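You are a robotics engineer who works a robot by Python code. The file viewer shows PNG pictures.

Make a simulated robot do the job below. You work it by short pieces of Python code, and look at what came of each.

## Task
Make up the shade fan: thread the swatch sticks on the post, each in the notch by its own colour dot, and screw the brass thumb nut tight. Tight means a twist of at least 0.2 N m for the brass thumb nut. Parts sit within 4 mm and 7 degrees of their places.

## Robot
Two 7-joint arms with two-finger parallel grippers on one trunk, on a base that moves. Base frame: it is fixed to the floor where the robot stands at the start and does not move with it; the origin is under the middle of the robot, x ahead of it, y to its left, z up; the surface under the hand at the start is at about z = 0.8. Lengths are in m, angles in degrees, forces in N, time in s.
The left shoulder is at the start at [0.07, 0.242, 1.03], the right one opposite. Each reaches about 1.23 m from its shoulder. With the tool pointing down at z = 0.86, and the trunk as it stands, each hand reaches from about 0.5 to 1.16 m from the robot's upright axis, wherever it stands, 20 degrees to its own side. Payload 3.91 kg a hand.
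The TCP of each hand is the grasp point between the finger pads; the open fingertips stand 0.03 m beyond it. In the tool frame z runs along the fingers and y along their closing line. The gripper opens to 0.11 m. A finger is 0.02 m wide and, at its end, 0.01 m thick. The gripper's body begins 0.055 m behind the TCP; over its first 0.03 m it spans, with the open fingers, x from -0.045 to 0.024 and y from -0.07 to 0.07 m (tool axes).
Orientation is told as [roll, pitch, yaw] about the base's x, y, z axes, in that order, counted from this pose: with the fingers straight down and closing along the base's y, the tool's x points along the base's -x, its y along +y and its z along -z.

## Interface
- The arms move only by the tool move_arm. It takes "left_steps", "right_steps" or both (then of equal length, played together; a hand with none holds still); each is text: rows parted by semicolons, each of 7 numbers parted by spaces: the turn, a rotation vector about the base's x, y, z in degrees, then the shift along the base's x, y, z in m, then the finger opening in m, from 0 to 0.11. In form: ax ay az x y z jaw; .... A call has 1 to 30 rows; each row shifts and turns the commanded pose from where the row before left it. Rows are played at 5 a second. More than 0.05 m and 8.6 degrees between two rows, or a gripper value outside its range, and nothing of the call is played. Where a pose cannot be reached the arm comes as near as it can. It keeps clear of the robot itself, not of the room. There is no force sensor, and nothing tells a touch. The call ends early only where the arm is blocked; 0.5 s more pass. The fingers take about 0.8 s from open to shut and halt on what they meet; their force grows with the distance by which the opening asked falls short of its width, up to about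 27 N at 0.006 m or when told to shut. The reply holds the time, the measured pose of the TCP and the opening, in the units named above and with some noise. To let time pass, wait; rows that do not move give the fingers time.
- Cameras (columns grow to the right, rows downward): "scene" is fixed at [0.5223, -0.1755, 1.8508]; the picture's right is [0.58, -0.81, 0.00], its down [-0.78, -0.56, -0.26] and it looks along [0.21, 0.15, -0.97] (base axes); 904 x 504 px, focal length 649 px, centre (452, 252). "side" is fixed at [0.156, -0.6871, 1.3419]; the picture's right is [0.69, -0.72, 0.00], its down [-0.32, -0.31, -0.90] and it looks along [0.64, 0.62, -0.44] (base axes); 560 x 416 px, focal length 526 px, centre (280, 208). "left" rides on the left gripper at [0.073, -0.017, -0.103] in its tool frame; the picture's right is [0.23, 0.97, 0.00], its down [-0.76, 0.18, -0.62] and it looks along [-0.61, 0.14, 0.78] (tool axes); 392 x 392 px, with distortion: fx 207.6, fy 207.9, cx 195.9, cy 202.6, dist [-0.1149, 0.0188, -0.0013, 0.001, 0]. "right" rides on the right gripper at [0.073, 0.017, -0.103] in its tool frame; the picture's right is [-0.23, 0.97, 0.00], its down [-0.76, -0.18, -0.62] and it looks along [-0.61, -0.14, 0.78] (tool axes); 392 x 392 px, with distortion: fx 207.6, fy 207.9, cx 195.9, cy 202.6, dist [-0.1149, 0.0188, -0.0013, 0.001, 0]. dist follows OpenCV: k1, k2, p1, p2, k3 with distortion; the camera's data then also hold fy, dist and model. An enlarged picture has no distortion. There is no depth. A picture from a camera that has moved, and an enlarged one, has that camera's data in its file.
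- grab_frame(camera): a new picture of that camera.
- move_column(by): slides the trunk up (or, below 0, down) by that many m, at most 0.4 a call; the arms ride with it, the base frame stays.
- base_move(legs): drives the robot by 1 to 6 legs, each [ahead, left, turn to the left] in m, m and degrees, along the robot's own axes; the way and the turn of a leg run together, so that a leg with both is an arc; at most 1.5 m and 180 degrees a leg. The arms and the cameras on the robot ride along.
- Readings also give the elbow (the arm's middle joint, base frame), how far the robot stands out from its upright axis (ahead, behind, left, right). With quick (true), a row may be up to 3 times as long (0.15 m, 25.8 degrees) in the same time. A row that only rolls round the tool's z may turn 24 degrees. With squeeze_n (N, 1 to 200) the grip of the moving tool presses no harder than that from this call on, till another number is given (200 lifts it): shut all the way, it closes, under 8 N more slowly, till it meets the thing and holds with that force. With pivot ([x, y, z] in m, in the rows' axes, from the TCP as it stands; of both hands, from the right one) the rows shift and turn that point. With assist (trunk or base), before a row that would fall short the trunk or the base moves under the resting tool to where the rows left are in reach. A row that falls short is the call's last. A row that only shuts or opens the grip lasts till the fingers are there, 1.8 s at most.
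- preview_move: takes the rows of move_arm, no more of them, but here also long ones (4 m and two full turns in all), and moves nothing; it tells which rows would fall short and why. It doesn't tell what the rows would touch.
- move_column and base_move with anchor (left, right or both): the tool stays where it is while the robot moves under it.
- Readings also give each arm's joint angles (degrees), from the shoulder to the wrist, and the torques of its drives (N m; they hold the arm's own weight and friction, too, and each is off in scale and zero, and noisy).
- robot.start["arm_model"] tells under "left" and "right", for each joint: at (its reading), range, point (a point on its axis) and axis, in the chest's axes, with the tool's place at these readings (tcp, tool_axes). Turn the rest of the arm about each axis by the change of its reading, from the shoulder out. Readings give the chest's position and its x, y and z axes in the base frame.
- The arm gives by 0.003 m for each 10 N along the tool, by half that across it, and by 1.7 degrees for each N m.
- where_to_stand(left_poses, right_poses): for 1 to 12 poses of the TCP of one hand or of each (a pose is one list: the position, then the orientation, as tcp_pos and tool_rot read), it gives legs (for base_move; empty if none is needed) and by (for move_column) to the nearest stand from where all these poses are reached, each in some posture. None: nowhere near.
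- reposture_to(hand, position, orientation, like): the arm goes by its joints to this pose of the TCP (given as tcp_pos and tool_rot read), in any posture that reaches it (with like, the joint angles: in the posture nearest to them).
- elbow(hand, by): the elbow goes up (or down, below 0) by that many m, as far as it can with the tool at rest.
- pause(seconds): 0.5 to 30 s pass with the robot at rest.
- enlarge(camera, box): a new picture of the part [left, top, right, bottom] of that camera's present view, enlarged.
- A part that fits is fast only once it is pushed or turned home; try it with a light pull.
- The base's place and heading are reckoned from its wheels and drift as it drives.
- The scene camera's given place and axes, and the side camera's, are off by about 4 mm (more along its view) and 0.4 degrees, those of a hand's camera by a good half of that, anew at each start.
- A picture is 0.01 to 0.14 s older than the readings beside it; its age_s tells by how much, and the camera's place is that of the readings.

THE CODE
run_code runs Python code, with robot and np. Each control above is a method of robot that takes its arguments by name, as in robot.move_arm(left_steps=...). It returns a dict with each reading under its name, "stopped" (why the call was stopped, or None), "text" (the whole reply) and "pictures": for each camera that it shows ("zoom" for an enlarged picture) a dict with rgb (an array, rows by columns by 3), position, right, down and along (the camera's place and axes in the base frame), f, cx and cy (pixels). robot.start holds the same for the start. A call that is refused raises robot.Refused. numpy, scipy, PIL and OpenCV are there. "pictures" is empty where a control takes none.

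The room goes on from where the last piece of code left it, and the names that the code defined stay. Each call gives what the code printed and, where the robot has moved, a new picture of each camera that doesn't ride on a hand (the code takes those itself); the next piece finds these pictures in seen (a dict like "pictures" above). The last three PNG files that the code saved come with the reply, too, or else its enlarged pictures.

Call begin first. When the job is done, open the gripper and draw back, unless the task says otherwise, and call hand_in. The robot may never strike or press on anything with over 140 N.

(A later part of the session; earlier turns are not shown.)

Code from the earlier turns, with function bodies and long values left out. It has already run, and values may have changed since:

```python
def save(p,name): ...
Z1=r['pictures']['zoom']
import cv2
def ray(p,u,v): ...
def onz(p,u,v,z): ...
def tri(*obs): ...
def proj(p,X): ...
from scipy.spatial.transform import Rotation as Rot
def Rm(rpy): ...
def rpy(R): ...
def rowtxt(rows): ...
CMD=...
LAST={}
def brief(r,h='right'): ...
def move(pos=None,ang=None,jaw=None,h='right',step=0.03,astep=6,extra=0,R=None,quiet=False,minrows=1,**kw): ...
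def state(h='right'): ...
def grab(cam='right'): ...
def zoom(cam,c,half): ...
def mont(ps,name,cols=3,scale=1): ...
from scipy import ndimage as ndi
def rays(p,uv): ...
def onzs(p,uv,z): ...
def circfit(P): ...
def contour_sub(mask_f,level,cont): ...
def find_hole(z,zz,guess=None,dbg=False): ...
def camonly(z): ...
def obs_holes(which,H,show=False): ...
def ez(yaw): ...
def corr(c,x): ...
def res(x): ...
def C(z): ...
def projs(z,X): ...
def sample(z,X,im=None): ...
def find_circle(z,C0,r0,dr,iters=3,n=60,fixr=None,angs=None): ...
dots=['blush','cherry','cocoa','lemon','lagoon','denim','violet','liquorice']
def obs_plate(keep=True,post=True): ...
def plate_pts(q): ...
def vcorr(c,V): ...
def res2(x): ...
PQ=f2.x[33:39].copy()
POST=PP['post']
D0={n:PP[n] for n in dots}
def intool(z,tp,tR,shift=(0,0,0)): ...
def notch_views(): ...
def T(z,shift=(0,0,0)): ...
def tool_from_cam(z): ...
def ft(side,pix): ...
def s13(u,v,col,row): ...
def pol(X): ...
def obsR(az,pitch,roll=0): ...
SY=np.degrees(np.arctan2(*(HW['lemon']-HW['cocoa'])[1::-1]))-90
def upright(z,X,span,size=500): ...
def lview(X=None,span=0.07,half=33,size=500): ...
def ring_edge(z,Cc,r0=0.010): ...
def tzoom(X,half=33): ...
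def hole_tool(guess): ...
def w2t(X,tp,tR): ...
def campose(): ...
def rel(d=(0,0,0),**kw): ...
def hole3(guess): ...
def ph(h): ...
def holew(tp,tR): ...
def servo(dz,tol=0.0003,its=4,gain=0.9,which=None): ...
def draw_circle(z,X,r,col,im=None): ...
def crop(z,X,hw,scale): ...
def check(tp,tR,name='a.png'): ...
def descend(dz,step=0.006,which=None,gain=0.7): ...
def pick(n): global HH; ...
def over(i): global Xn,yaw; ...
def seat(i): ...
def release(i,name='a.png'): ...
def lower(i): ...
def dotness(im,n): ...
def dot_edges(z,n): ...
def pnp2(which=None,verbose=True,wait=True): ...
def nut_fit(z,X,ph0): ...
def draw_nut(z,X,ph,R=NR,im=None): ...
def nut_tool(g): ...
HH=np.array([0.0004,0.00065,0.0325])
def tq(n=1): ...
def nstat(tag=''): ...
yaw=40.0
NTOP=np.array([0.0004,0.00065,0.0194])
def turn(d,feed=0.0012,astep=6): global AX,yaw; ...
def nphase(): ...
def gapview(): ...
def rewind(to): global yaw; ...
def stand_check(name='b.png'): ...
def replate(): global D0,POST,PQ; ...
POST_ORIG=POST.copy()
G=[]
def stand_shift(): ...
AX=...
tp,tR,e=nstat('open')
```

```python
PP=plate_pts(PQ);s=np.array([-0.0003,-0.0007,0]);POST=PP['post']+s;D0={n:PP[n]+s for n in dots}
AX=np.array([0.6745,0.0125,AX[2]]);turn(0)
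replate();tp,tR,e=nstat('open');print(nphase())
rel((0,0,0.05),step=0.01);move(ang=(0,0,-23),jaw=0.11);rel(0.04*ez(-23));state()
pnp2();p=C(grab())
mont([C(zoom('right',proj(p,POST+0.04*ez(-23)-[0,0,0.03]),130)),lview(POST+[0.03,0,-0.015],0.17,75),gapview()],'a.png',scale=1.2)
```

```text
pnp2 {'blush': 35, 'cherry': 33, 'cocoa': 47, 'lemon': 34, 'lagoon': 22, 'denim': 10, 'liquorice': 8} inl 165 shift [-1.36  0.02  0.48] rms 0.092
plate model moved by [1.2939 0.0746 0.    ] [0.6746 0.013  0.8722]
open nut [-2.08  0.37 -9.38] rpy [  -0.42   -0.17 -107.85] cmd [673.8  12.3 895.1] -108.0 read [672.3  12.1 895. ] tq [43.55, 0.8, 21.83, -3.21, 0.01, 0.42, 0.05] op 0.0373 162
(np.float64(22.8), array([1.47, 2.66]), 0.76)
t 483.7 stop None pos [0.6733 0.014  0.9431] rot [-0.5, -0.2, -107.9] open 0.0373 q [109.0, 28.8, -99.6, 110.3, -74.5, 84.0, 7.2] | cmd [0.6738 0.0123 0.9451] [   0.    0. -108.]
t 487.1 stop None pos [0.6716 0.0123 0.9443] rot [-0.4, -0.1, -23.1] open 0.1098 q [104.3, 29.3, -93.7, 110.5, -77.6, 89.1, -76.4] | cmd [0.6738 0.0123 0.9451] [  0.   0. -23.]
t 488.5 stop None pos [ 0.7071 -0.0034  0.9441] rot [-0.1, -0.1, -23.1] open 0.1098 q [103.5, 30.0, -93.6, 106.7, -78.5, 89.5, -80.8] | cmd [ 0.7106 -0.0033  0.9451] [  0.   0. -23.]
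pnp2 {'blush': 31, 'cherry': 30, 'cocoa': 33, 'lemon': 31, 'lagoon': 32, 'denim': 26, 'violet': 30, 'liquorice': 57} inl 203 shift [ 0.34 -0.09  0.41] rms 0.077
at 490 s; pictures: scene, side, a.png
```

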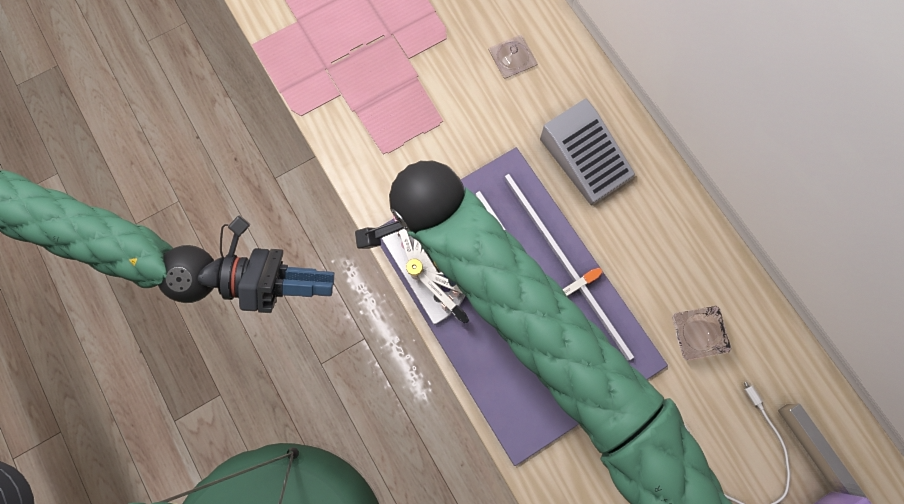

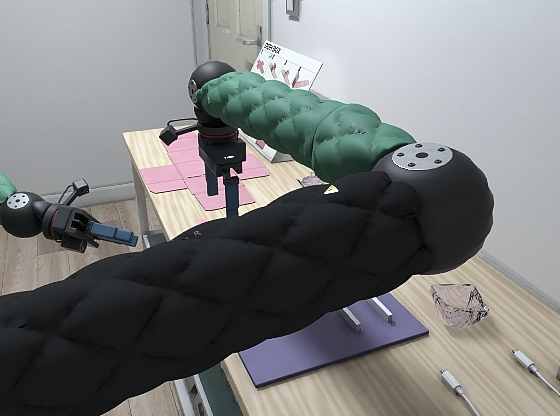

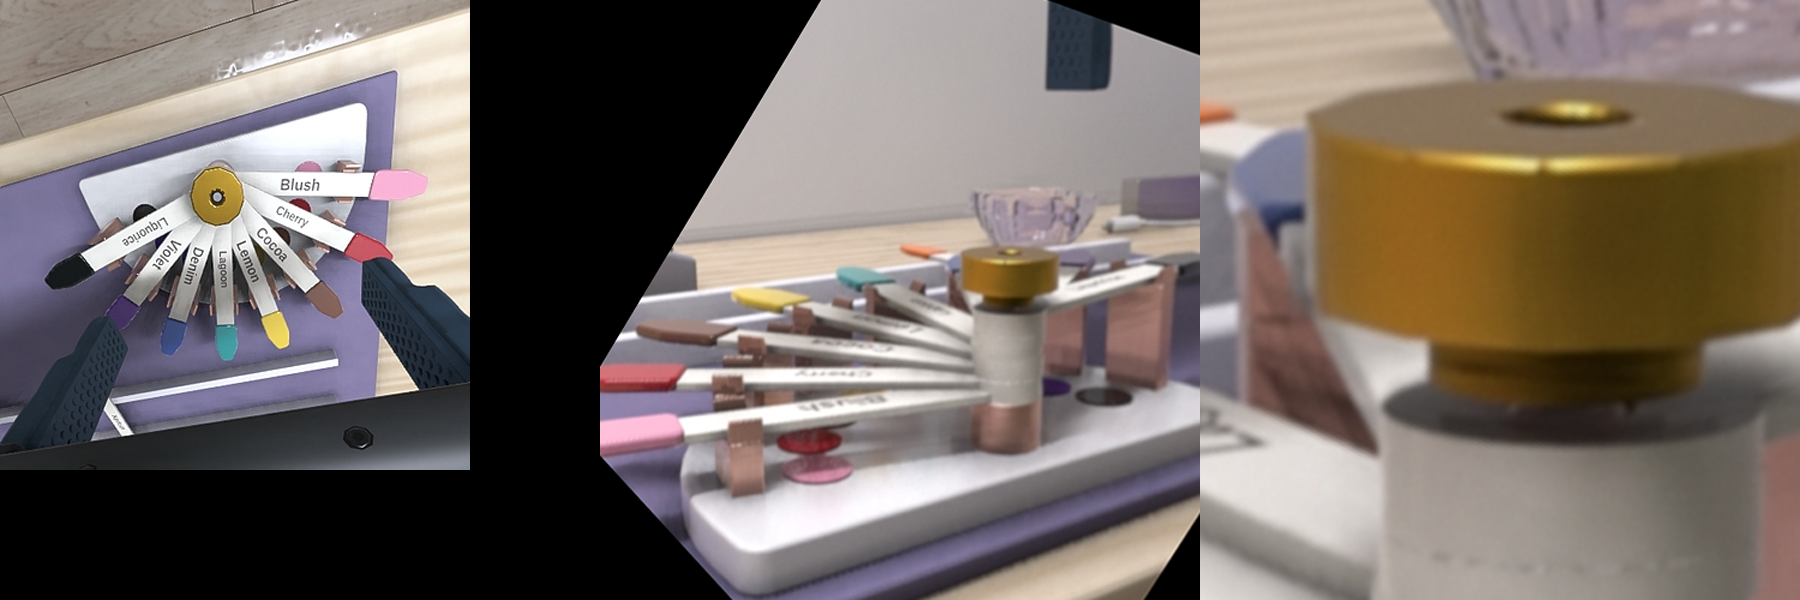

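```python
zz=C(zoom('right',proj(p,POST+0.04*ez(-23)-[0,0,0.03]),130))
c1=onz(zz,79/1.2,181/1.2,0.8228);c2=onz(zz,365/1.2,102/1.2,0.8228);print(c1,c2)
for c in (c1,c2): print((c-POST)@ez(SY),(c-POST)@ez(SY+90))
te=onz(zz,0,135/1.2,0.807),onz(zz,390/1.2,32/1.2,0.807)
for c in te: print('table edge',(c-POST)@ez(SY),(c-POST)@ez(SY+90))
PITCH=25
RH=obsR(SY,PITCH,-90);print(RH,rpy(RH))
contact=POST-0.013*ez(SY);contact[2]=0.8228
tcpH=contact-RH@np.array([0.010,0,0.029]);print('tcp at touch',tcpH,'cam',tcpH+RH@[0.073,-0.017,-0.103])
hover=tcpH-0.07*ez(SY)+[0,0,0.05]
pl=CMD['left'][0];rv=Rot.from_matrix(RH@CMD['left'][1].T).as_rotvec(degrees=True);print(rv)
print(robot.preview_move(left_steps=rowtxt([[0,0,0,0,0,0.04,0.02],[*rv,*(hover-pl-[0,0,0.04]),0.02],[0,0,0,*(tcpH-hover),0.11]]))['text'])
```

```text
[ 0.6253 -0.056   0.8228] [0.6915 0.0972 0.8228]
-0.01850076274666876 -0.08272039777923404
-0.017218820892578146 0.08407624500607902
table edge -0.050366096245137534 -0.12334705184015415
table edge -0.04199204298502132 0.1007435016816407
[[-0.3892  0.3895  0.8347]
 [ 0.1646  0.921  -0.353 ]
 [-0.9063  0.     -0.4226]] [  0.     -65.     -22.9222]
tcp at touch [0.6423 0.0267 0.8441] cam [0.5213 0.0594 0.8215]
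[-98.4784  93.8279  55.439 ]
left hand would fall short: row 2, 3 (row 2: joint 4 at its end (1 is at the shoulder); short by 0.063 m and 127.0 degrees; another posture of the arm reaches the last pose; with assist the robot looks for a place from which the rows are in reach)
at 490 s; pictures: scene, side, 2883_zoom.png
```

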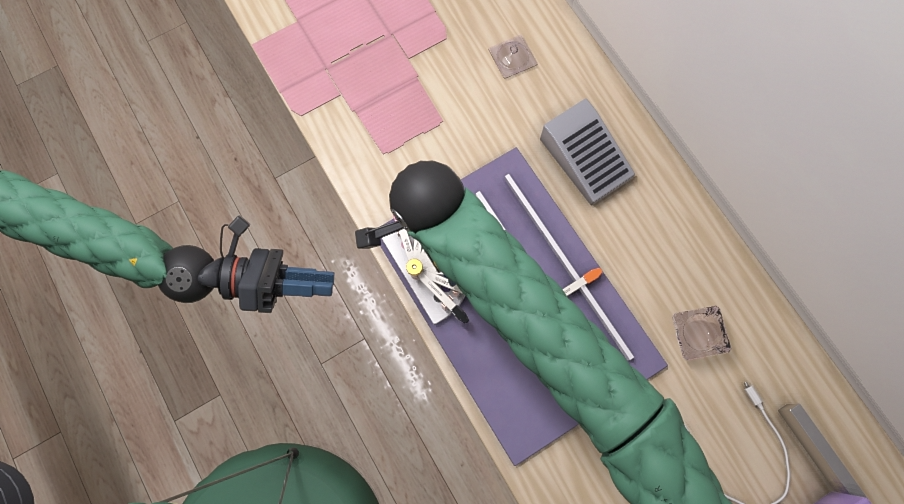

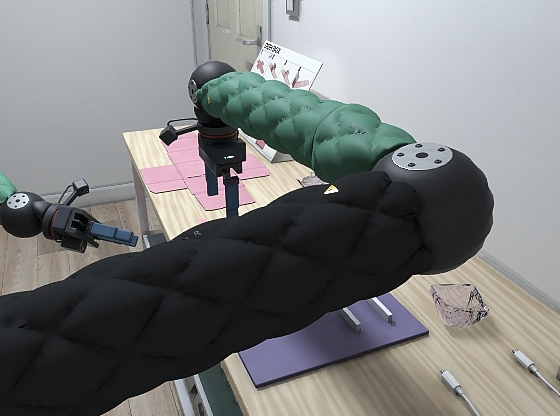

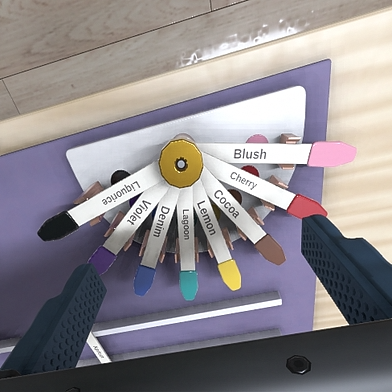

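```python
move((0.78,-0.06,1.0),(0,0,-23))
RA=obsR(-57,8,-90)
hover=tcpH-0.015*ez(SY)+[0,0,0.045]
pl=CMD['left'][0];rv1=Rot.from_matrix(RA@CMD['left'][1].T).as_rotvec(degrees=True);rv2=Rot.from_matrix(RH@RA.T).as_rotvec(degrees=True)
up=np.array([0.012,0,0.03])
t=robot.preview_move(left_steps=rowtxt([[0,0,0,*up,0.02],[*rv1,0,0,0,0.02],[*rv2,*(hover-pl-up),0.11],[0,0,0,*(tcpH-hover),0.11]]))['text'];print(t)
if 'every row' in t:
    move(pl+up,h='left',step=0.015);move(R=RA,h='left',astep=8)
```

```text
t 490.8 stop None pos [ 0.7789 -0.0596  0.9992] rot [-0.1, 0.0, -23.1] open 0.1098 q [105.3, 32.3, -92.3, 97.7, -76.8, 93.8, -91.4] | cmd [ 0.78 -0.06  1.  ] [  0.   0. -23.]
every row is in reach
t 491.8 stop None pos [0.5761 0.1255 0.89  ] rot [78.8, 44.3, -154.9] open 0.0205 q [100.8, 68.8, -118.2, 142.0, -31.5, -17.6, -22.8] | cmd [0.5791 0.1246 0.8915] [  78.76   44.45 -154.92]
t 495.6 stop None pos [0.5759 0.1257 0.8918] rot [-0.3, -81.7, -56.7] open 0.0205 q [68.8, 70.9, -82.4, 142.1, 9.3, -15.3, 67.5] | cmd [0.5791 0.1246 0.8915] [  0. -82. -57.]
at 496 s; pictures: scene, side
```

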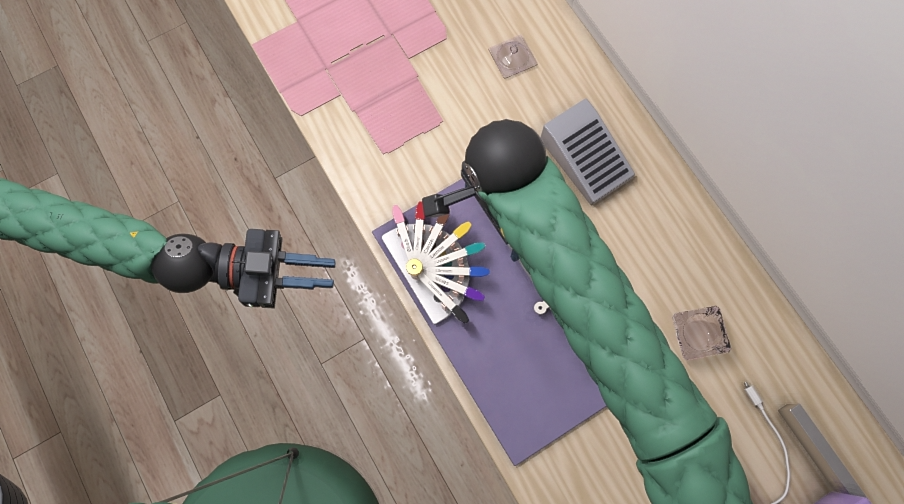

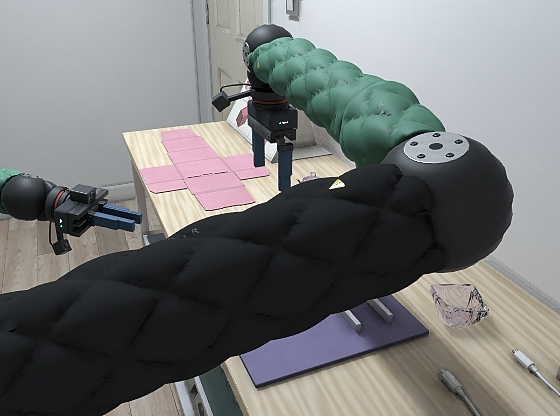

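```python
move(jaw=0.105,h='left',extra=2,quiet=True)
move(hover,R=RH,h='left',step=0.012,astep=4)
move((0.735,-0.012,0.975),(0,0,-23),step=0.02);state();print(LAST['r']['text'])
tp,tR,nn=pnp2();p=C(grab());zz=C(zoom('right',proj(p,POST-0.02*ez(-23)-[0,0,0.02]),105))
r=LAST['r'];lp,lR=np.array(r['left_tcp_pos']),Rm(r['left_tool_rot'])
def draw_left(z,lp,lR,op):
    im=np.ascontiguousarray(np.asarray(z['rgb']).astype(np.uint8).copy())
    for sx in(-1,1):
        for sy in(-1,1):
            u,v=proj(z,lp+lR@[sx*0.01,sy*op/2,0.028]);cv2.circle(im,(int(round(u)),int(round(v))),1,(255,0,0) if sx<0 else (0,255,0),-1)
    return im
mont([draw_left(zz,lp,lR,0.105),np.rot90(grab('left')['rgb'],2)],'a.png',scale=2)
```

```text
t 499.6 stop None pos [0.6255 0.0333 0.891 ] rot [-0.1, -64.9, -22.9] open 0.1045 q [75.2, 44.9, -81.9, 141.4, 18.7, -77.0, 76.1] | cmd [0.6285 0.0325 0.8891] [  0.   -65.   -22.92]
t 500.7 stop None pos [ 0.7338 -0.0122  0.9741] rot [-0.1, -0.2, -23.1] open 0.1098 q [105.1, 29.8, -93.2, 102.9, -77.0, 91.2, -84.1] | cmd [ 0.735 -0.012  0.975] [  0.   0. -23.]
t: 501.2
left_tcp_pos: [0.6256, 0.0336, 0.8909]
left_tool_rot: [0.0, -64.9, -23.1]
left_opening: 0.1045
left_joint angles: [75.0, 44.9, -82.1, 141.3, 18.3, -76.9, 76.2]
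left_joint torques: [35.46, 4.44, 13.25, 2.27, -0.77, 0.55, -0.29]
left_elbow: [0.4662, 0.5959, 0.926]
right_tcp_pos: [0.7339, -0.0122, 0.9741]
right_tool_rot: [-0.1, -0.1, -23.1]
right_opening: 0.1098
right_joint angles: [105.0, 29.8, -93.1, 102.8, -76.9, 91.2, -84.1]
right_joint torques: [45.98, 0.03, 23.11, -3.16, -0.04, 0.4, 0.03]
right_elbow: [0.5429, -0.4779, 1.1501]
trunk travel left (down, up): [-0.472, 0.468]
robot x, y, heading: [-0.004, -0.0034, -0.1]
stands out: [0.787, 0.27, 0.682, 0.555]
chest position: [0.0091, 0.0005, 1.0268]
chest axes: [[1.0, 0.0001, -0.0096], [-0.0001, 1.0, -0.0008], [0.0096, 0.0008, 1.0]]
pnp2 {'blush': 32, 'cherry': 34, 'cocoa': 27, 'lemon': 28, 'lagoon': 30, 'denim': 24, 'violet': 31, 'liquorice': 40} inl 218 shift [ 0.41 -0.39 -0.83] rms 0.084
at 502 s; pictures: scene, side, a.png
```

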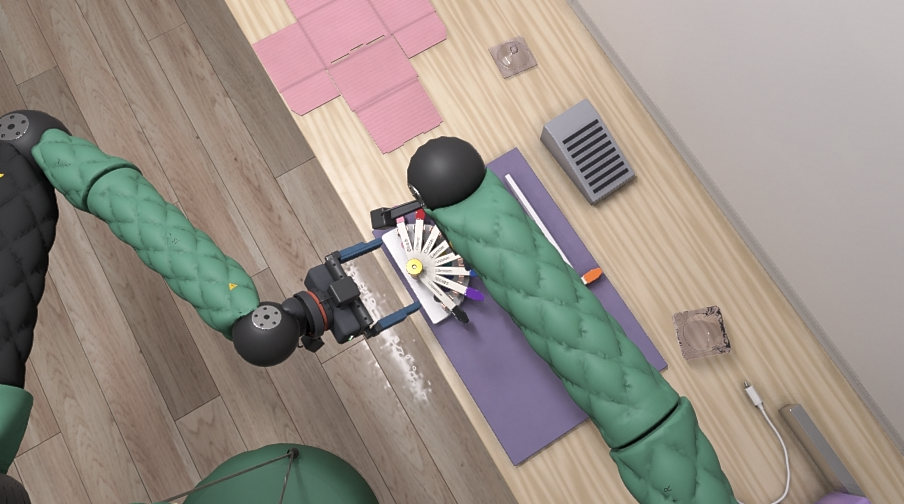

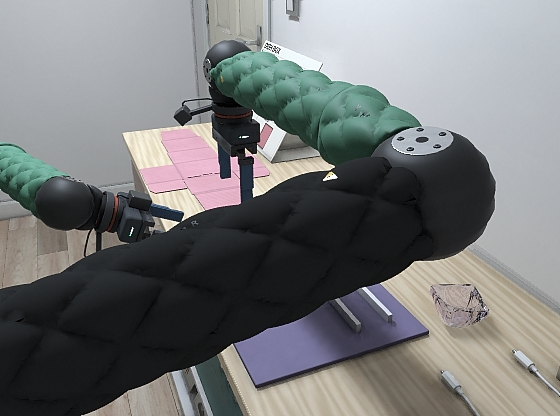

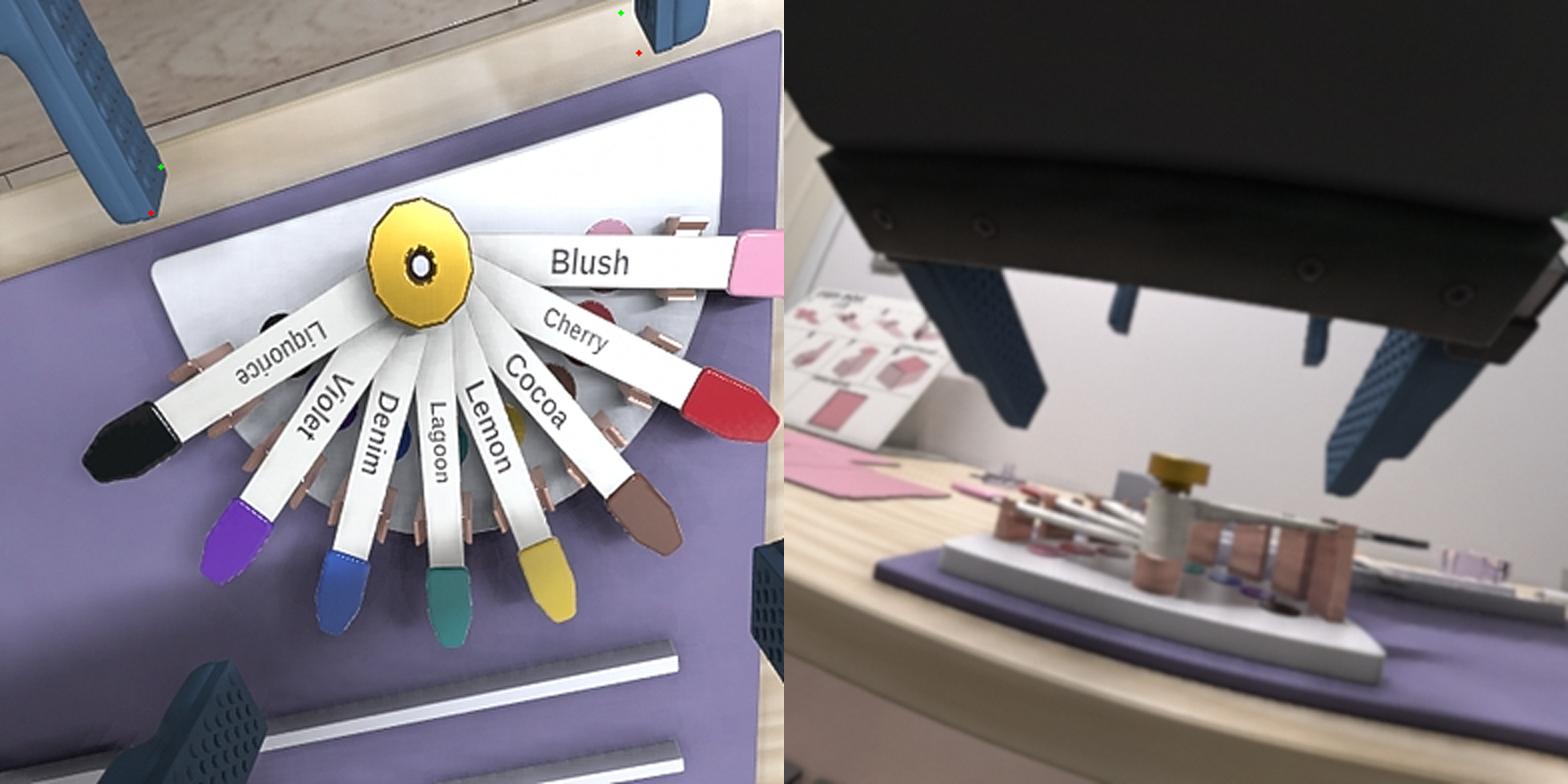

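```python
r=LAST['r'];offL=CMD['left'][0]-np.array(r['left_tcp_pos']);print(offL)
contact=POST-0.0105*ez(SY)-0.001*ez(SY+90);contact[2]=0.8228
tcpH=contact-RH@np.array([0.010,0,0.029])
move(tcpH+offL+[0,0,0.025],h='left',step=0.008,quiet=True);move(tcpH+offL+[0,0,0.008],h='left',step=0.005);state()
def lfing():
    r=LAST['r'];lp,lR=np.array(r['left_tcp_pos']),Rm(r['left_tool_rot']);pl_=grab('left');o=[]
    for sy in (1,-1):
        X=lp+lR@[0.01,sy*0.057,0.028];o.append(upright(zoom('left',proj(pl_,X),33),X,0.04,400))
    return o
p=C(grab());zz=C(zoom('right',proj(p,POST-0.02*ez(-23)-[0,0,0.02]),105));r=LAST['r'];lp,lR=np.array(r['left_tcp_pos']),Rm(r['left_tool_rot'])
mont([draw_left(zz,lp,lR,0.105)]+lfing(),'a.png',scale=1.5);print(r['left_joint torques'],lp-tcpH)
```

```text
[ 0.0029 -0.001  -0.0017]
t 504.1 stop None pos [0.6443 0.0264 0.8511] rot [0.0, -64.9, -23.1] open 0.1045 q [71.9, 43.9, -84.1, 138.2, 13.6, -74.3, 76.4] | cmd [0.6471 0.0238 0.8504] [  0.   -65.   -22.92]
[36.58, 5.33, 13.81, 3.25, -0.77, 0.56, -0.29] [0.0001 0.0016 0.0073]
at 505 s; pictures: scene, side, a.png
```

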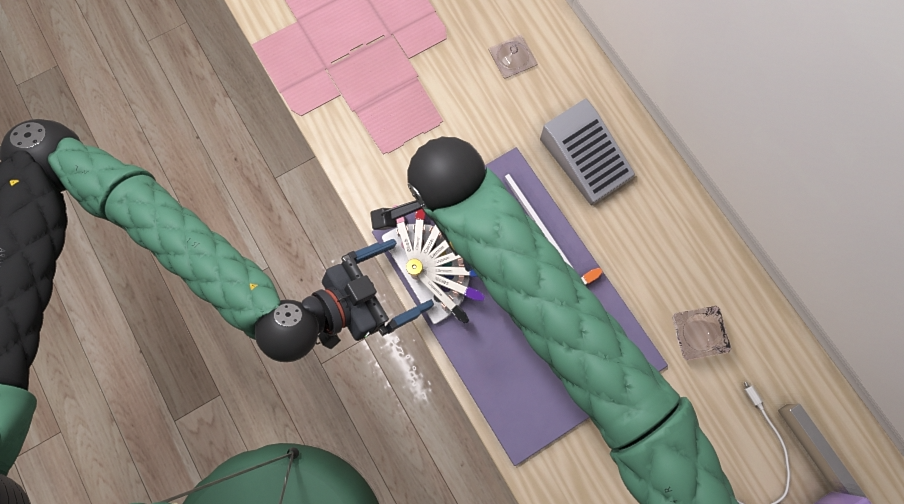

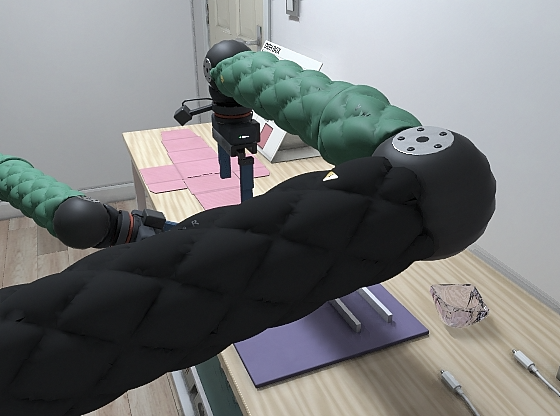

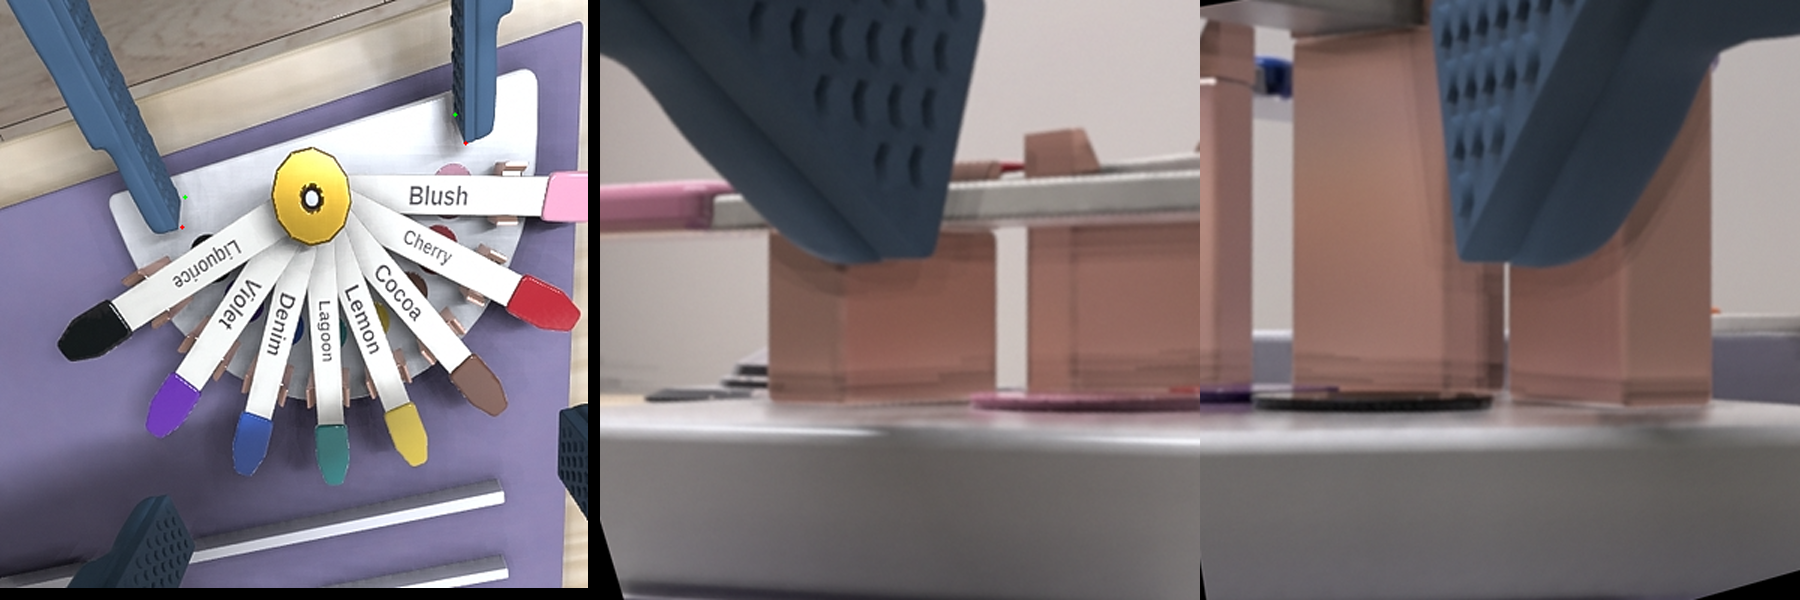

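```python
def ltq(n=2):
    o=[]
    for k in range(n): r=robot.pause(seconds=0.5);o.append(r['left_joint torques'])
    LAST['r']=r;return np.mean(o,0)
def lrel(d,**kw): return move(CMD['left'][0]+np.array(d),h='left',**kw)
lrel((0,0,-0.008),step=0.003,quiet=True);L0=ltq(3);print('free',L0,LAST['r']['left_tcp_pos']);ims=[]
for k in range(6):
    lrel((0,0,-0.0015),quiet=True);L=ltq(2);r=LAST['r'];print(round(CMD['left'][0][2],4),r['left_tcp_pos'],r['left_tool_rot'],'dtq',np.round(L-L0,2))
    if L[0]-L0[0]<-7: break
mont(lfing(),'a.png',scale=1.5)
```

```text
free [36.0867  5.08   13.7     3.4967 -0.77    0.5433 -0.28  ] [0.6445, 0.0255, 0.8434]
0.8409 [0.644, 0.0255, 0.8424] [0.0, -64.9, -23.1] dtq [-0.24  0.13 -0.01  0.03  0.   -0.02  0.02]
0.8394 [0.6428, 0.0248, 0.8414] [0.0, -65.1, -23.0] dtq [-2.47  0.78 -2.32 -0.42  0.78 -0.16 -0.02]
0.8379 [0.6426, 0.0249, 0.8413] [0.0, -65.3, -23.0] dtq [-4.68  1.2  -3.99 -1.13  1.32 -0.38 -0.02]
0.8364 [0.6444, 0.0244, 0.8414] [0.1, -65.7, -22.9] dtq [-7.67  1.61 -6.61 -1.79  2.28 -0.55 -0.08]
at 513 s; pictures: scene, side, a.png
```

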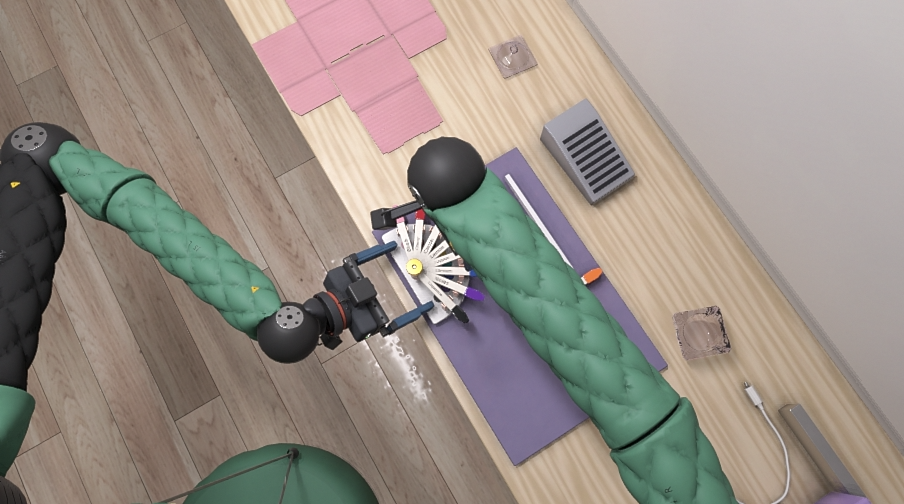

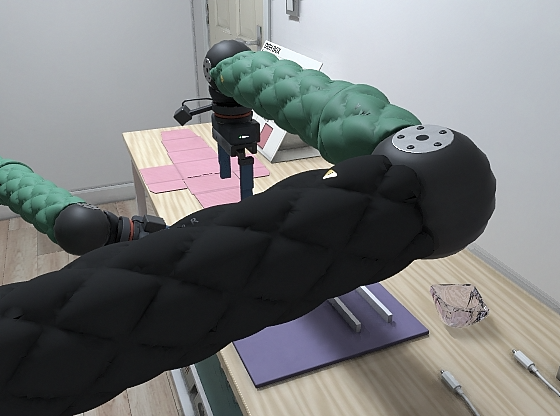

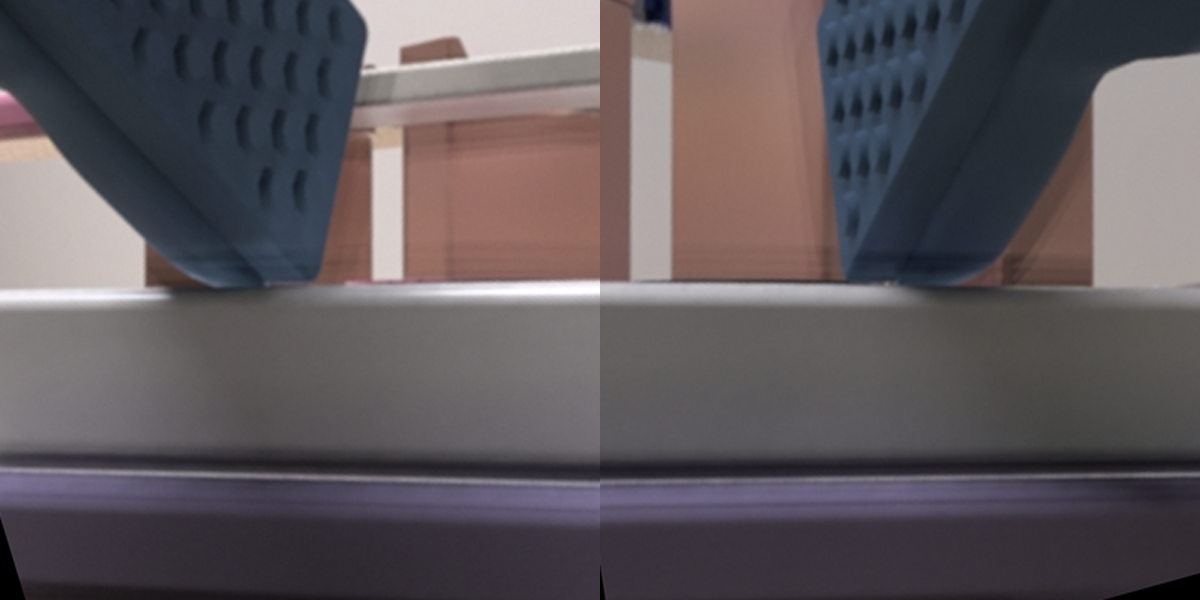

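```python
AX=np.array([POST[0]+0.0012,POST[1]-0.0008,0.8631])
yaw=-18.0;R=Rm((0,0,yaw));pos=AX-R@HH;pr=CMD['right'][0]
rv=Rot.from_matrix(R@CMD['right'][1].T).as_rotvec(degrees=True)
t=robot.preview_move(right_steps=rowtxt([[*rv,pos[0]-pr[0],pos[1]-pr[1],0,0.04],[0,0,0,0,0,pos[2]-pr[2],0.04],[0,0,-90,0,0,0,0.04],[0,0,-90,0,0,0,0.04]]))['text'];print(t)
assert 'every row' in t
move([*pos[:2],0.96],R=R,jaw=0.04,quiet=True);move(pos+[0,0,0.016],step=0.01,quiet=True)
tp,tR,e=nstat('above');d=-e;d[2]=0
assert np.linalg.norm(d)<0.004
AX=AX+0.7*d;move(AX-R@HH,step=0.004,quiet=True);tp,tR,e=nstat('down');print(nphase(),ltq(1)-L0)
def gapview(): return lview(POST-[0,0,0.008],0.034,half=33,size=500)
mont([tzoom(NTOP),gapview(),np.rot90(grab('left')['rgb'],2)],'a.png')
```

```text
every row is in reach
above nut [ 2.06 -0.54  4.98] rpy [ -0.33   0.08 -17.77] cmd [676.   11.5 911.1] -18.0 read [675.2  12.5 908.9] tq [45.18, 1.17, 22.59, -2.18, 0.05, 0.44, -0.01] op 0.0398 122
down nut [ -0.74  -0.86 -10.43] rpy [ -0.38   0.   -17.82] cmd [674.5  11.9 895.1] -18.0 read [672.6  11.9 892.4] tq [44.8, 1.39, 21.79, -1.95, -0.04, 0.44, -0.1] op 0.0398 106
(np.float64(22.6), array([0.01, 1.79]), 0.77) [-7.3267  0.97   -6.39   -1.9067  2.31   -0.5233 -0.06  ]
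at 519 s; pictures: scene, side, a.png
```

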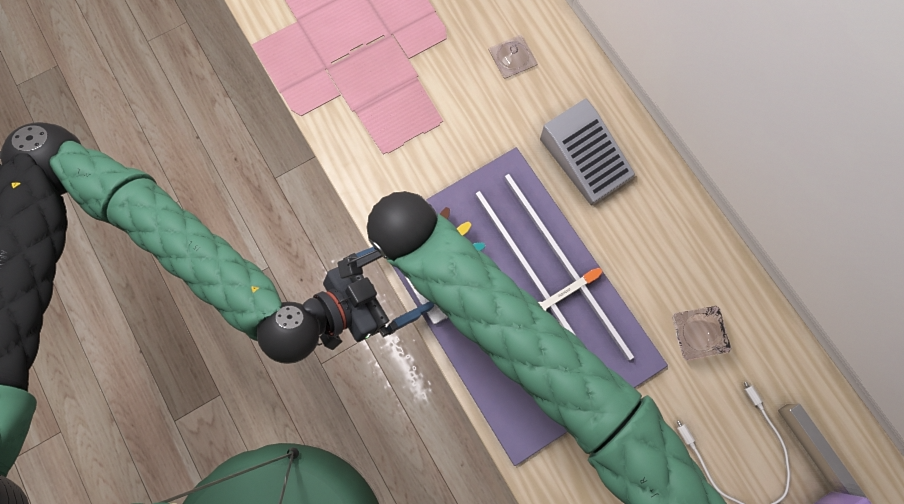

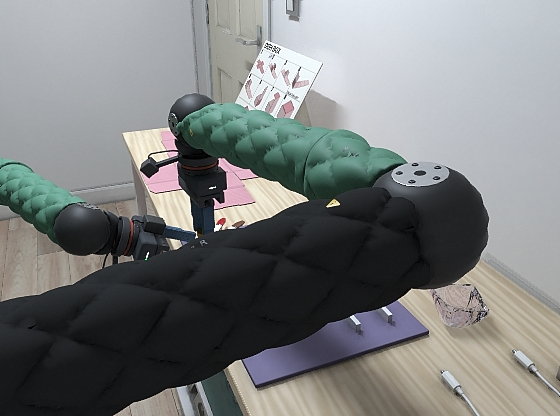

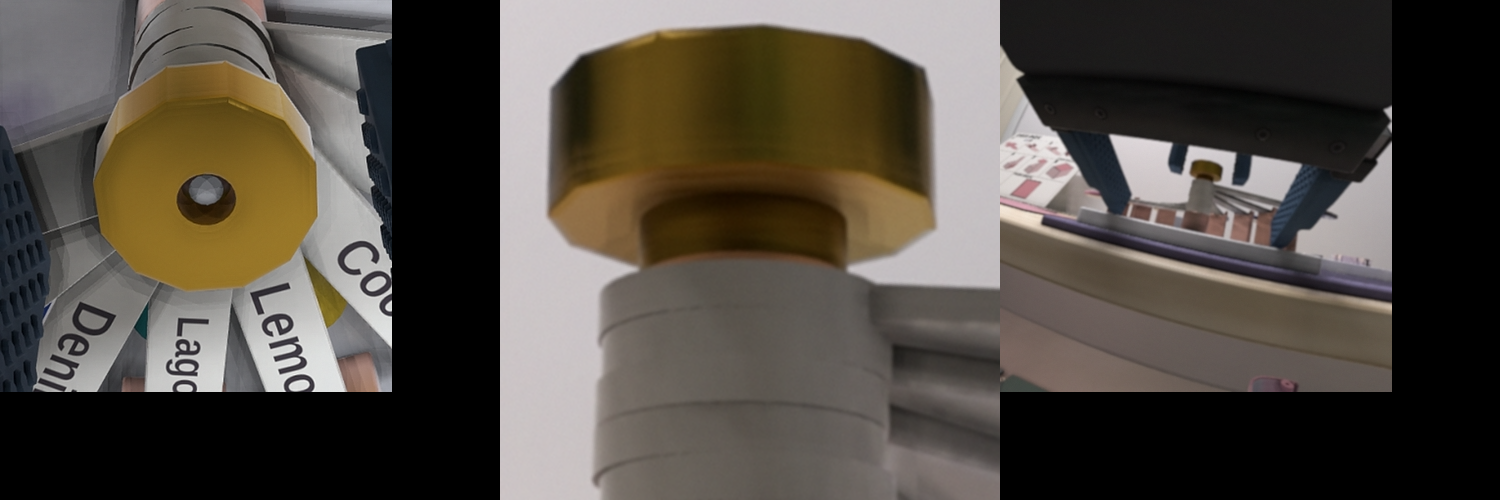

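```python
def nphase2():
    z=tzoom(NTOP);q,fr,n_=nut_fit(z,NTOP,12);return np.degrees(q[3])%30,q[:2],fr
def centre(maxit=3):
    global AX
    for k in range(maxit):
        tp,tR,e=nstat('centre')
        if np.hypot(*e[:2])<0.0006 or np.hypot(*e[:2])>0.004 or k==maxit-1: break
        d=-e*0.7;d[2]=0;AX=AX+d;turn(0)
def grip(n):
    move(jaw=0.030,extra=1,quiet=True);move(jaw=0.0,extra=3,squeeze_n=n,quiet=True)
def stroke(total,step=30,lim=0.13):
    t=tq(2);ph0,c,fr=nphase2();print('start phase %.1f'%ph0,np.round(c*1000,2),'op',LAST['r']['right_opening'],'t7 %.2f'%t[6])
    done=0
    while done<total:
        turn(-step,feed=0.0009);done+=step;t=tq(3);ph,c,fr=nphase2();r=LAST['r']
        print('yaw %.0f read %.1f phase %.1f'%(yaw,r['right_tool_rot'][2],ph),np.round(c*1000,2),'op',r['right_opening'],'t5,6,7',np.round(t[4:],2),'pos',np.round(np.array(r['right_tcp_pos'])*1000,1),'L1 %.1f'%(r['left_joint torques'][0]-L0[0]))
        dph=abs((ph-ph0+15)%30-15);ph0=ph
        if abs(t[6])>lim or dph>6: return False
    return True
centre();grip(10)
ok=stroke(180);print(ok)
mont([tzoom(NTOP),gapview()],'a.png')
```

```text
centre nut [ -0.72  -0.87 -10.37] rpy [ -0.39  -0.   -17.82] cmd [674.5  11.9 895.1] -18.0 read [672.6  11.9 892.4] tq [43.94, 1.51, 22.48, -2.46, 0.08, 0.39, -0.03] op 0.0398 107
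centre nut [ -0.23  -0.23 -10.09] rpy [ -0.21   0.11 -17.83] cmd [675.   12.5 895.1] -18.0 read [673.8  11.3 892.6] tq [44.49, 1.51, 22.37, -1.33, -0.05, 0.47, -0.06] op 0.0398 80
start phase 22.7 [0.7  0.61] op 0.0237 t7 -0.01
yaw -48 read -48.0 phase 22.8 [0.68 0.63] op 0.0237 t5,6,7 [0.46 0.86 0.06] pos [674.1  12.3 893. ] L1 -7.4
yaw -78 read -78.1 phase 22.6 [0.67 0.65] op 0.0237 t5,6,7 [ 0.93  0.41 -0.02] pos [673.9  12.4 892.9] L1 -6.9
yaw -108 read -108.2 phase 22.3 [0.69 0.65] op 0.0237 t5,6,7 [0.43 0.05 0.07] pos [673.9  12.5 892.9] L1 -7.2
yaw -138 read -138.3 phase 22.0 [0.73 0.66] op 0.0237 t5,6,7 [ 0.64 -0.07  0.  ] pos [673.6  10.7 893.5] L1 -7.5
yaw -168 read -168.0 phase 22.4 [0.71 0.7 ] op 0.0237 t5,6,7 [ 0.91 -0.77  0.02] pos [673.3  11.1 893.3] L1 -7.7
yaw -198 read 161.8 phase 22.2 [0.74 0.66] op 0.0237 t5,6,7 [ 0.02 -0.69  0.03] pos [673.4  11.1 893.3] L1 -7.1
True
at 541 s; pictures: scene, side, a.png
```

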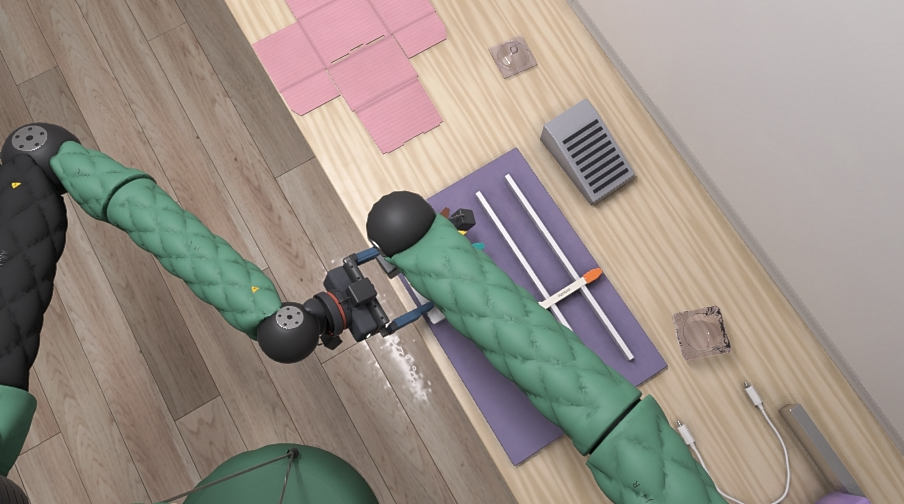

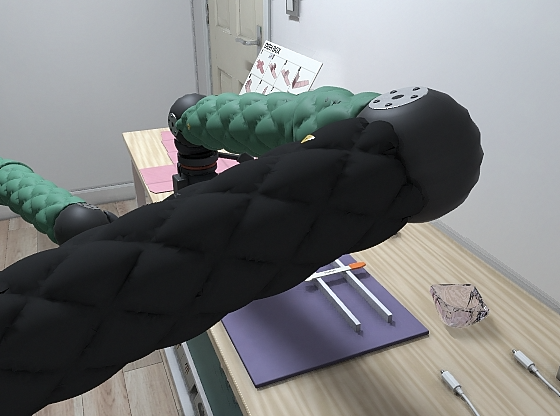

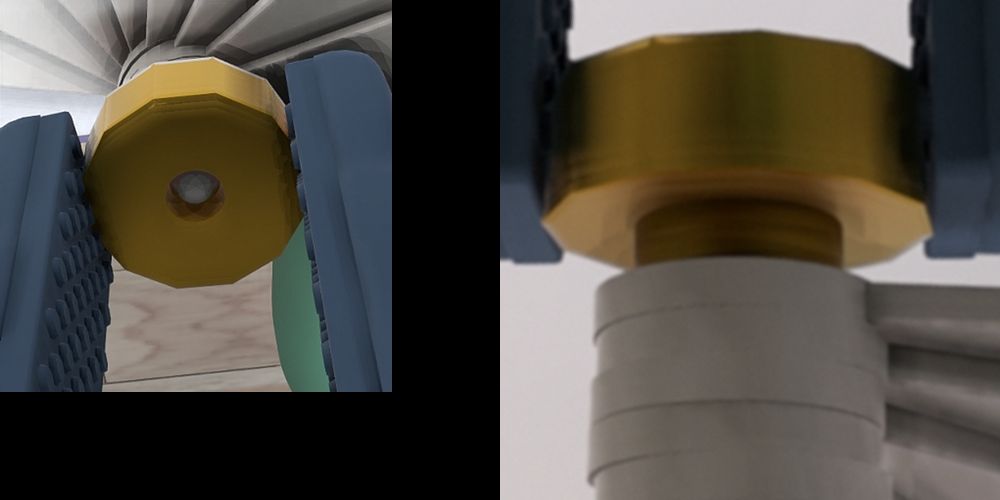

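```python
tp,tR,e=rewind(-18);centre();grip(10)
ok=stroke(180);print(ok)
mont([tzoom(NTOP),gapview()],'a.png')
```

```text
open, yaw -18 nut [  0.18  -0.43 -10.59] rpy [ -0.1   -0.03 -17.84] cmd [675.   12.5 894.6] -18.0 read [674.1  12.  892.8] tq [44.24, 0.79, 22.42, -1.96, 0.06, 0.5, 0.02] op 0.0379 45
centre nut [  0.34  -0.49 -10.52] rpy [ -0.12  -0.03 -17.81] cmd [675.   12.5 894.6] -18.0 read [674.   12.  892.8] tq [45.42, 0.88, 22.92, -1.69, -0.03, 0.3, -0.05] op 0.0379 52
start phase 22.7 [1.51 0.66] op 0.0238 t7 0.05
yaw -48 read -48.0 phase 22.3 [1.58 0.68] op 0.0238 t5,6,7 [-0.14  0.28 -0.05] pos [673.   12.9 894. ] L1 -7.2
yaw -78 read -77.9 phase 22.4 [1.57 0.69] op 0.0238 t5,6,7 [ 0.    0.23 -0.06] pos [672.9  12.8 894. ] L1 -7.3
yaw -108 read -108.0 phase 22.2 [1.62 0.72] op 0.0238 t5,6,7 [-0.72 -0.23 -0.04] pos [672.7  13.2 894.3] L1 -7.0
yaw -138 read -138.3 phase 21.9 [1.61 0.77] op 0.0238 t5,6,7 [ 0.44 -0.05 -0.02] pos [675.   13.5 894.7] L1 -7.5
yaw -168 read -168.1 phase 22.0 [1.66 0.84] op 0.0238 t5,6,7 [-0.06 -0.9  -0.01] pos [675.   13.8 894.8] L1 -7.3
yaw -198 read 162.1 phase 22.3 [1.69 0.82] op 0.0238 t5,6,7 [ 0.41 -0.43  0.01] pos [673.5  14.1 894.2] L1 -7.3
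True
at 572 s; pictures: scene, side, a.png
```

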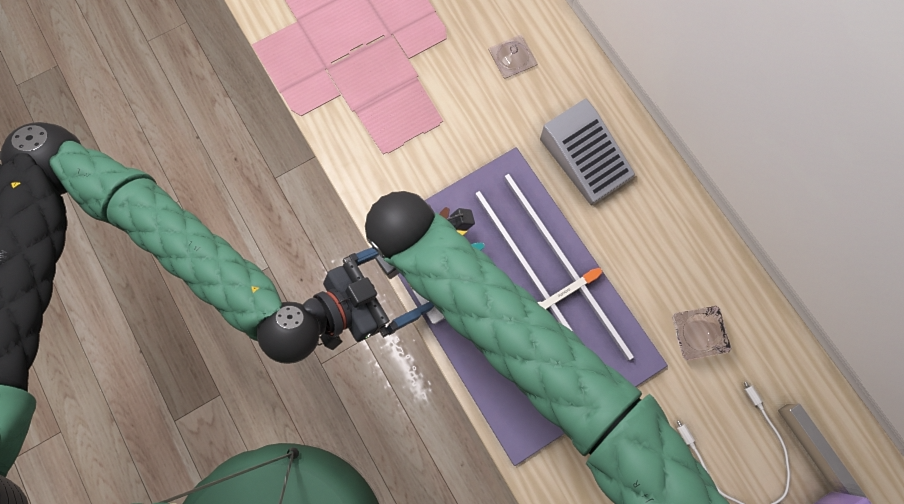

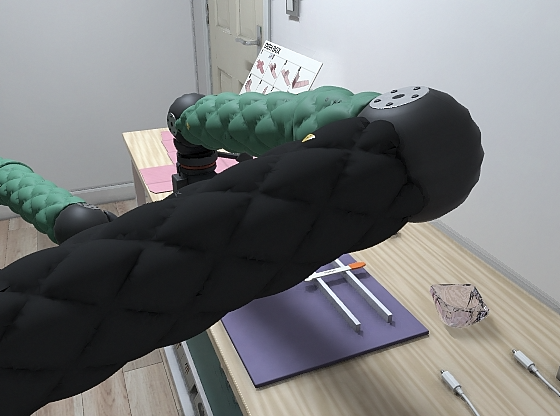

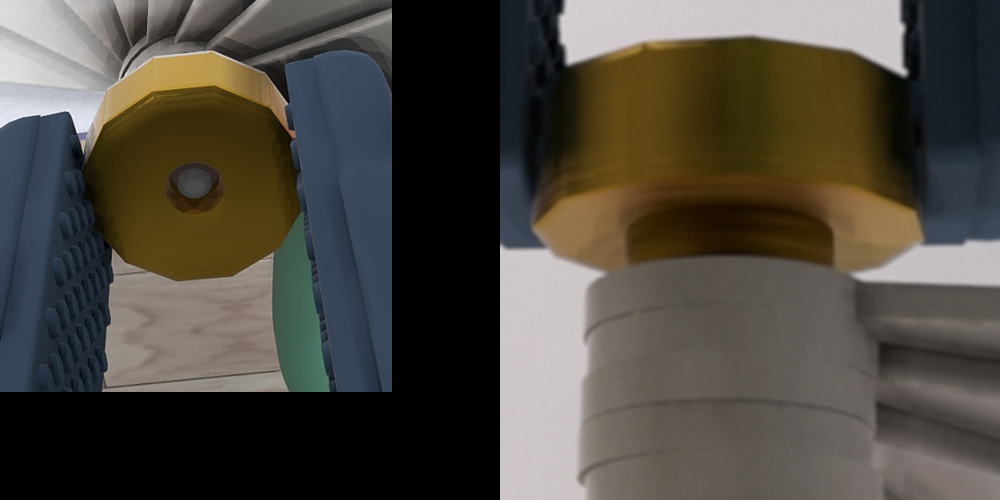

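```python
tp,tR,e=rewind(-18);AX[2]-=0.001;turn(0);centre();print(nut_tool(NTOP)[1]);grip(10)
ok=stroke(180,step=15);print(ok)
mont([tzoom(NTOP),gapview()],'a.png')
```

```text
open, yaw -18 nut [ 1.79 -0.36 -9.82] rpy [ -0.21  -0.19 -17.87] cmd [675.   12.5 894.2] -18.0 read [676.3  12.4 894.7] tq [44.57, 0.1, 22.07, -1.65, -0.09, 0.49, 0.02] op 0.0374 81
centre nut [  1.86  -0.19 -10.1 ] rpy [ -0.2   -0.19 -17.91] cmd [675.   12.5 893.2] -18.0 read [676.4  12.6 894.4] tq [44.56, 0.55, 22.74, -1.3, 0.01, 0.36, 0.14] op 0.0374 80
centre nut [  0.85   0.14 -10.59] rpy [ -0.28  -0.06 -17.91] cmd [673.7  12.6 893.2] -18.0 read [673.6  14.3 892.3] tq [44.45, 1.34, 22.58, -2.21, 0.03, 0.43, 0.01] op 0.0374 61
centre nut [ -0.16  -0.27 -10.72] rpy [ -0.19  -0.11 -17.92] cmd [673.1  12.5 893.2] -18.0 read [673.2  12.3 893.7] tq [44.03, 0.96, 22.8, -1.24, -0.05, 0.28, -0.04] op 0.0374 76
nut [ 1.1   1.37 19.4 ] R 12.90 phase 22.2 inl 0.77 n 180 by size [ 0.54  1.26 20.36]
[0.0005 0.0013 0.0204]
start phase 22.2 [0.67 0.7 ] op 0.0237 t7 0.02
yaw -33 read -32.9 phase 22.2 [0.67 0.72] op 0.0237 t5,6,7 [0.54 0.85 0.04] pos [673.   14.7 892.5] L1 -7.3
yaw -48 read -48.0 phase 22.2 [0.66 0.74] op 0.0237 t5,6,7 [0.51 0.87 0.  ] pos [673.   14.7 892.5] L1 -7.5
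yaw -63 read -63.3 phase 22.3 [0.63 0.74] op 0.0237 t5,6,7 [0.7  1.18 0.04] pos [673.6  14.4 894. ] L1 -7.4
yaw -78 read -78.0 phase 22.1 [0.73 0.77] op 0.0237 t5,6,7 [ 1.3   0.9  -0.01] pos [673.5  14.5 894.1] L1 -7.2
yaw -93 read -92.9 phase 22.0 [0.82 0.76] op 0.0237 t5,6,7 [0.85 0.36 0.06] pos [673.5  14.4 894.1] L1 -7.1
yaw -108 read -107.7 phase 22.2 [0.9  0.77] op 0.0237 t5,6,7 [0.9  0.33 0.09] pos [673.6  14.4 894.2] L1 -7.0
yaw -123 read -123.1 phase 22.4 [0.96 0.75] op 0.0237 t5,6,7 [ 0.74  0.46 -0.05] pos [673.5  14.2 894.2] L1 -7.4
yaw -138 read -137.8 phase 22.1 [0.99 0.75] op 0.0237 t5,6,7 [ 0.39 -0.17  0.02] pos [673.5  14.4 894.2] L1 -7.3
yaw -153 read -152.9 phase 22.2 [1.1  0.83] op 0.0237 t5,6,7 [ 1.16 -0.15  0.03] pos [673.3  14.4 894.3] L1 -7.2
yaw -168 read -168.0 phase 22.6 [1.3  0.81] op 0.0236 t5,6,7 [ 1.19 -0.12  0.02] pos [673.2  14.4 894.3] L1 -7.7
yaw -183 read 176.9 phase 22.6 [1.39 0.79] op 0.0236 t5,6,7 [0.74 0.17 0.04] pos [672.   14.1 893.1] L1 -7.5
yaw -198 read 162.2 phase 22.4 [1.45 0.79] op 0.0236 t5,6,7 [-0.05  0.21 -0.02] pos [672.1  14.2 893.1] L1 -7.5
True
at 616 s; pictures: scene, side, a.png
```

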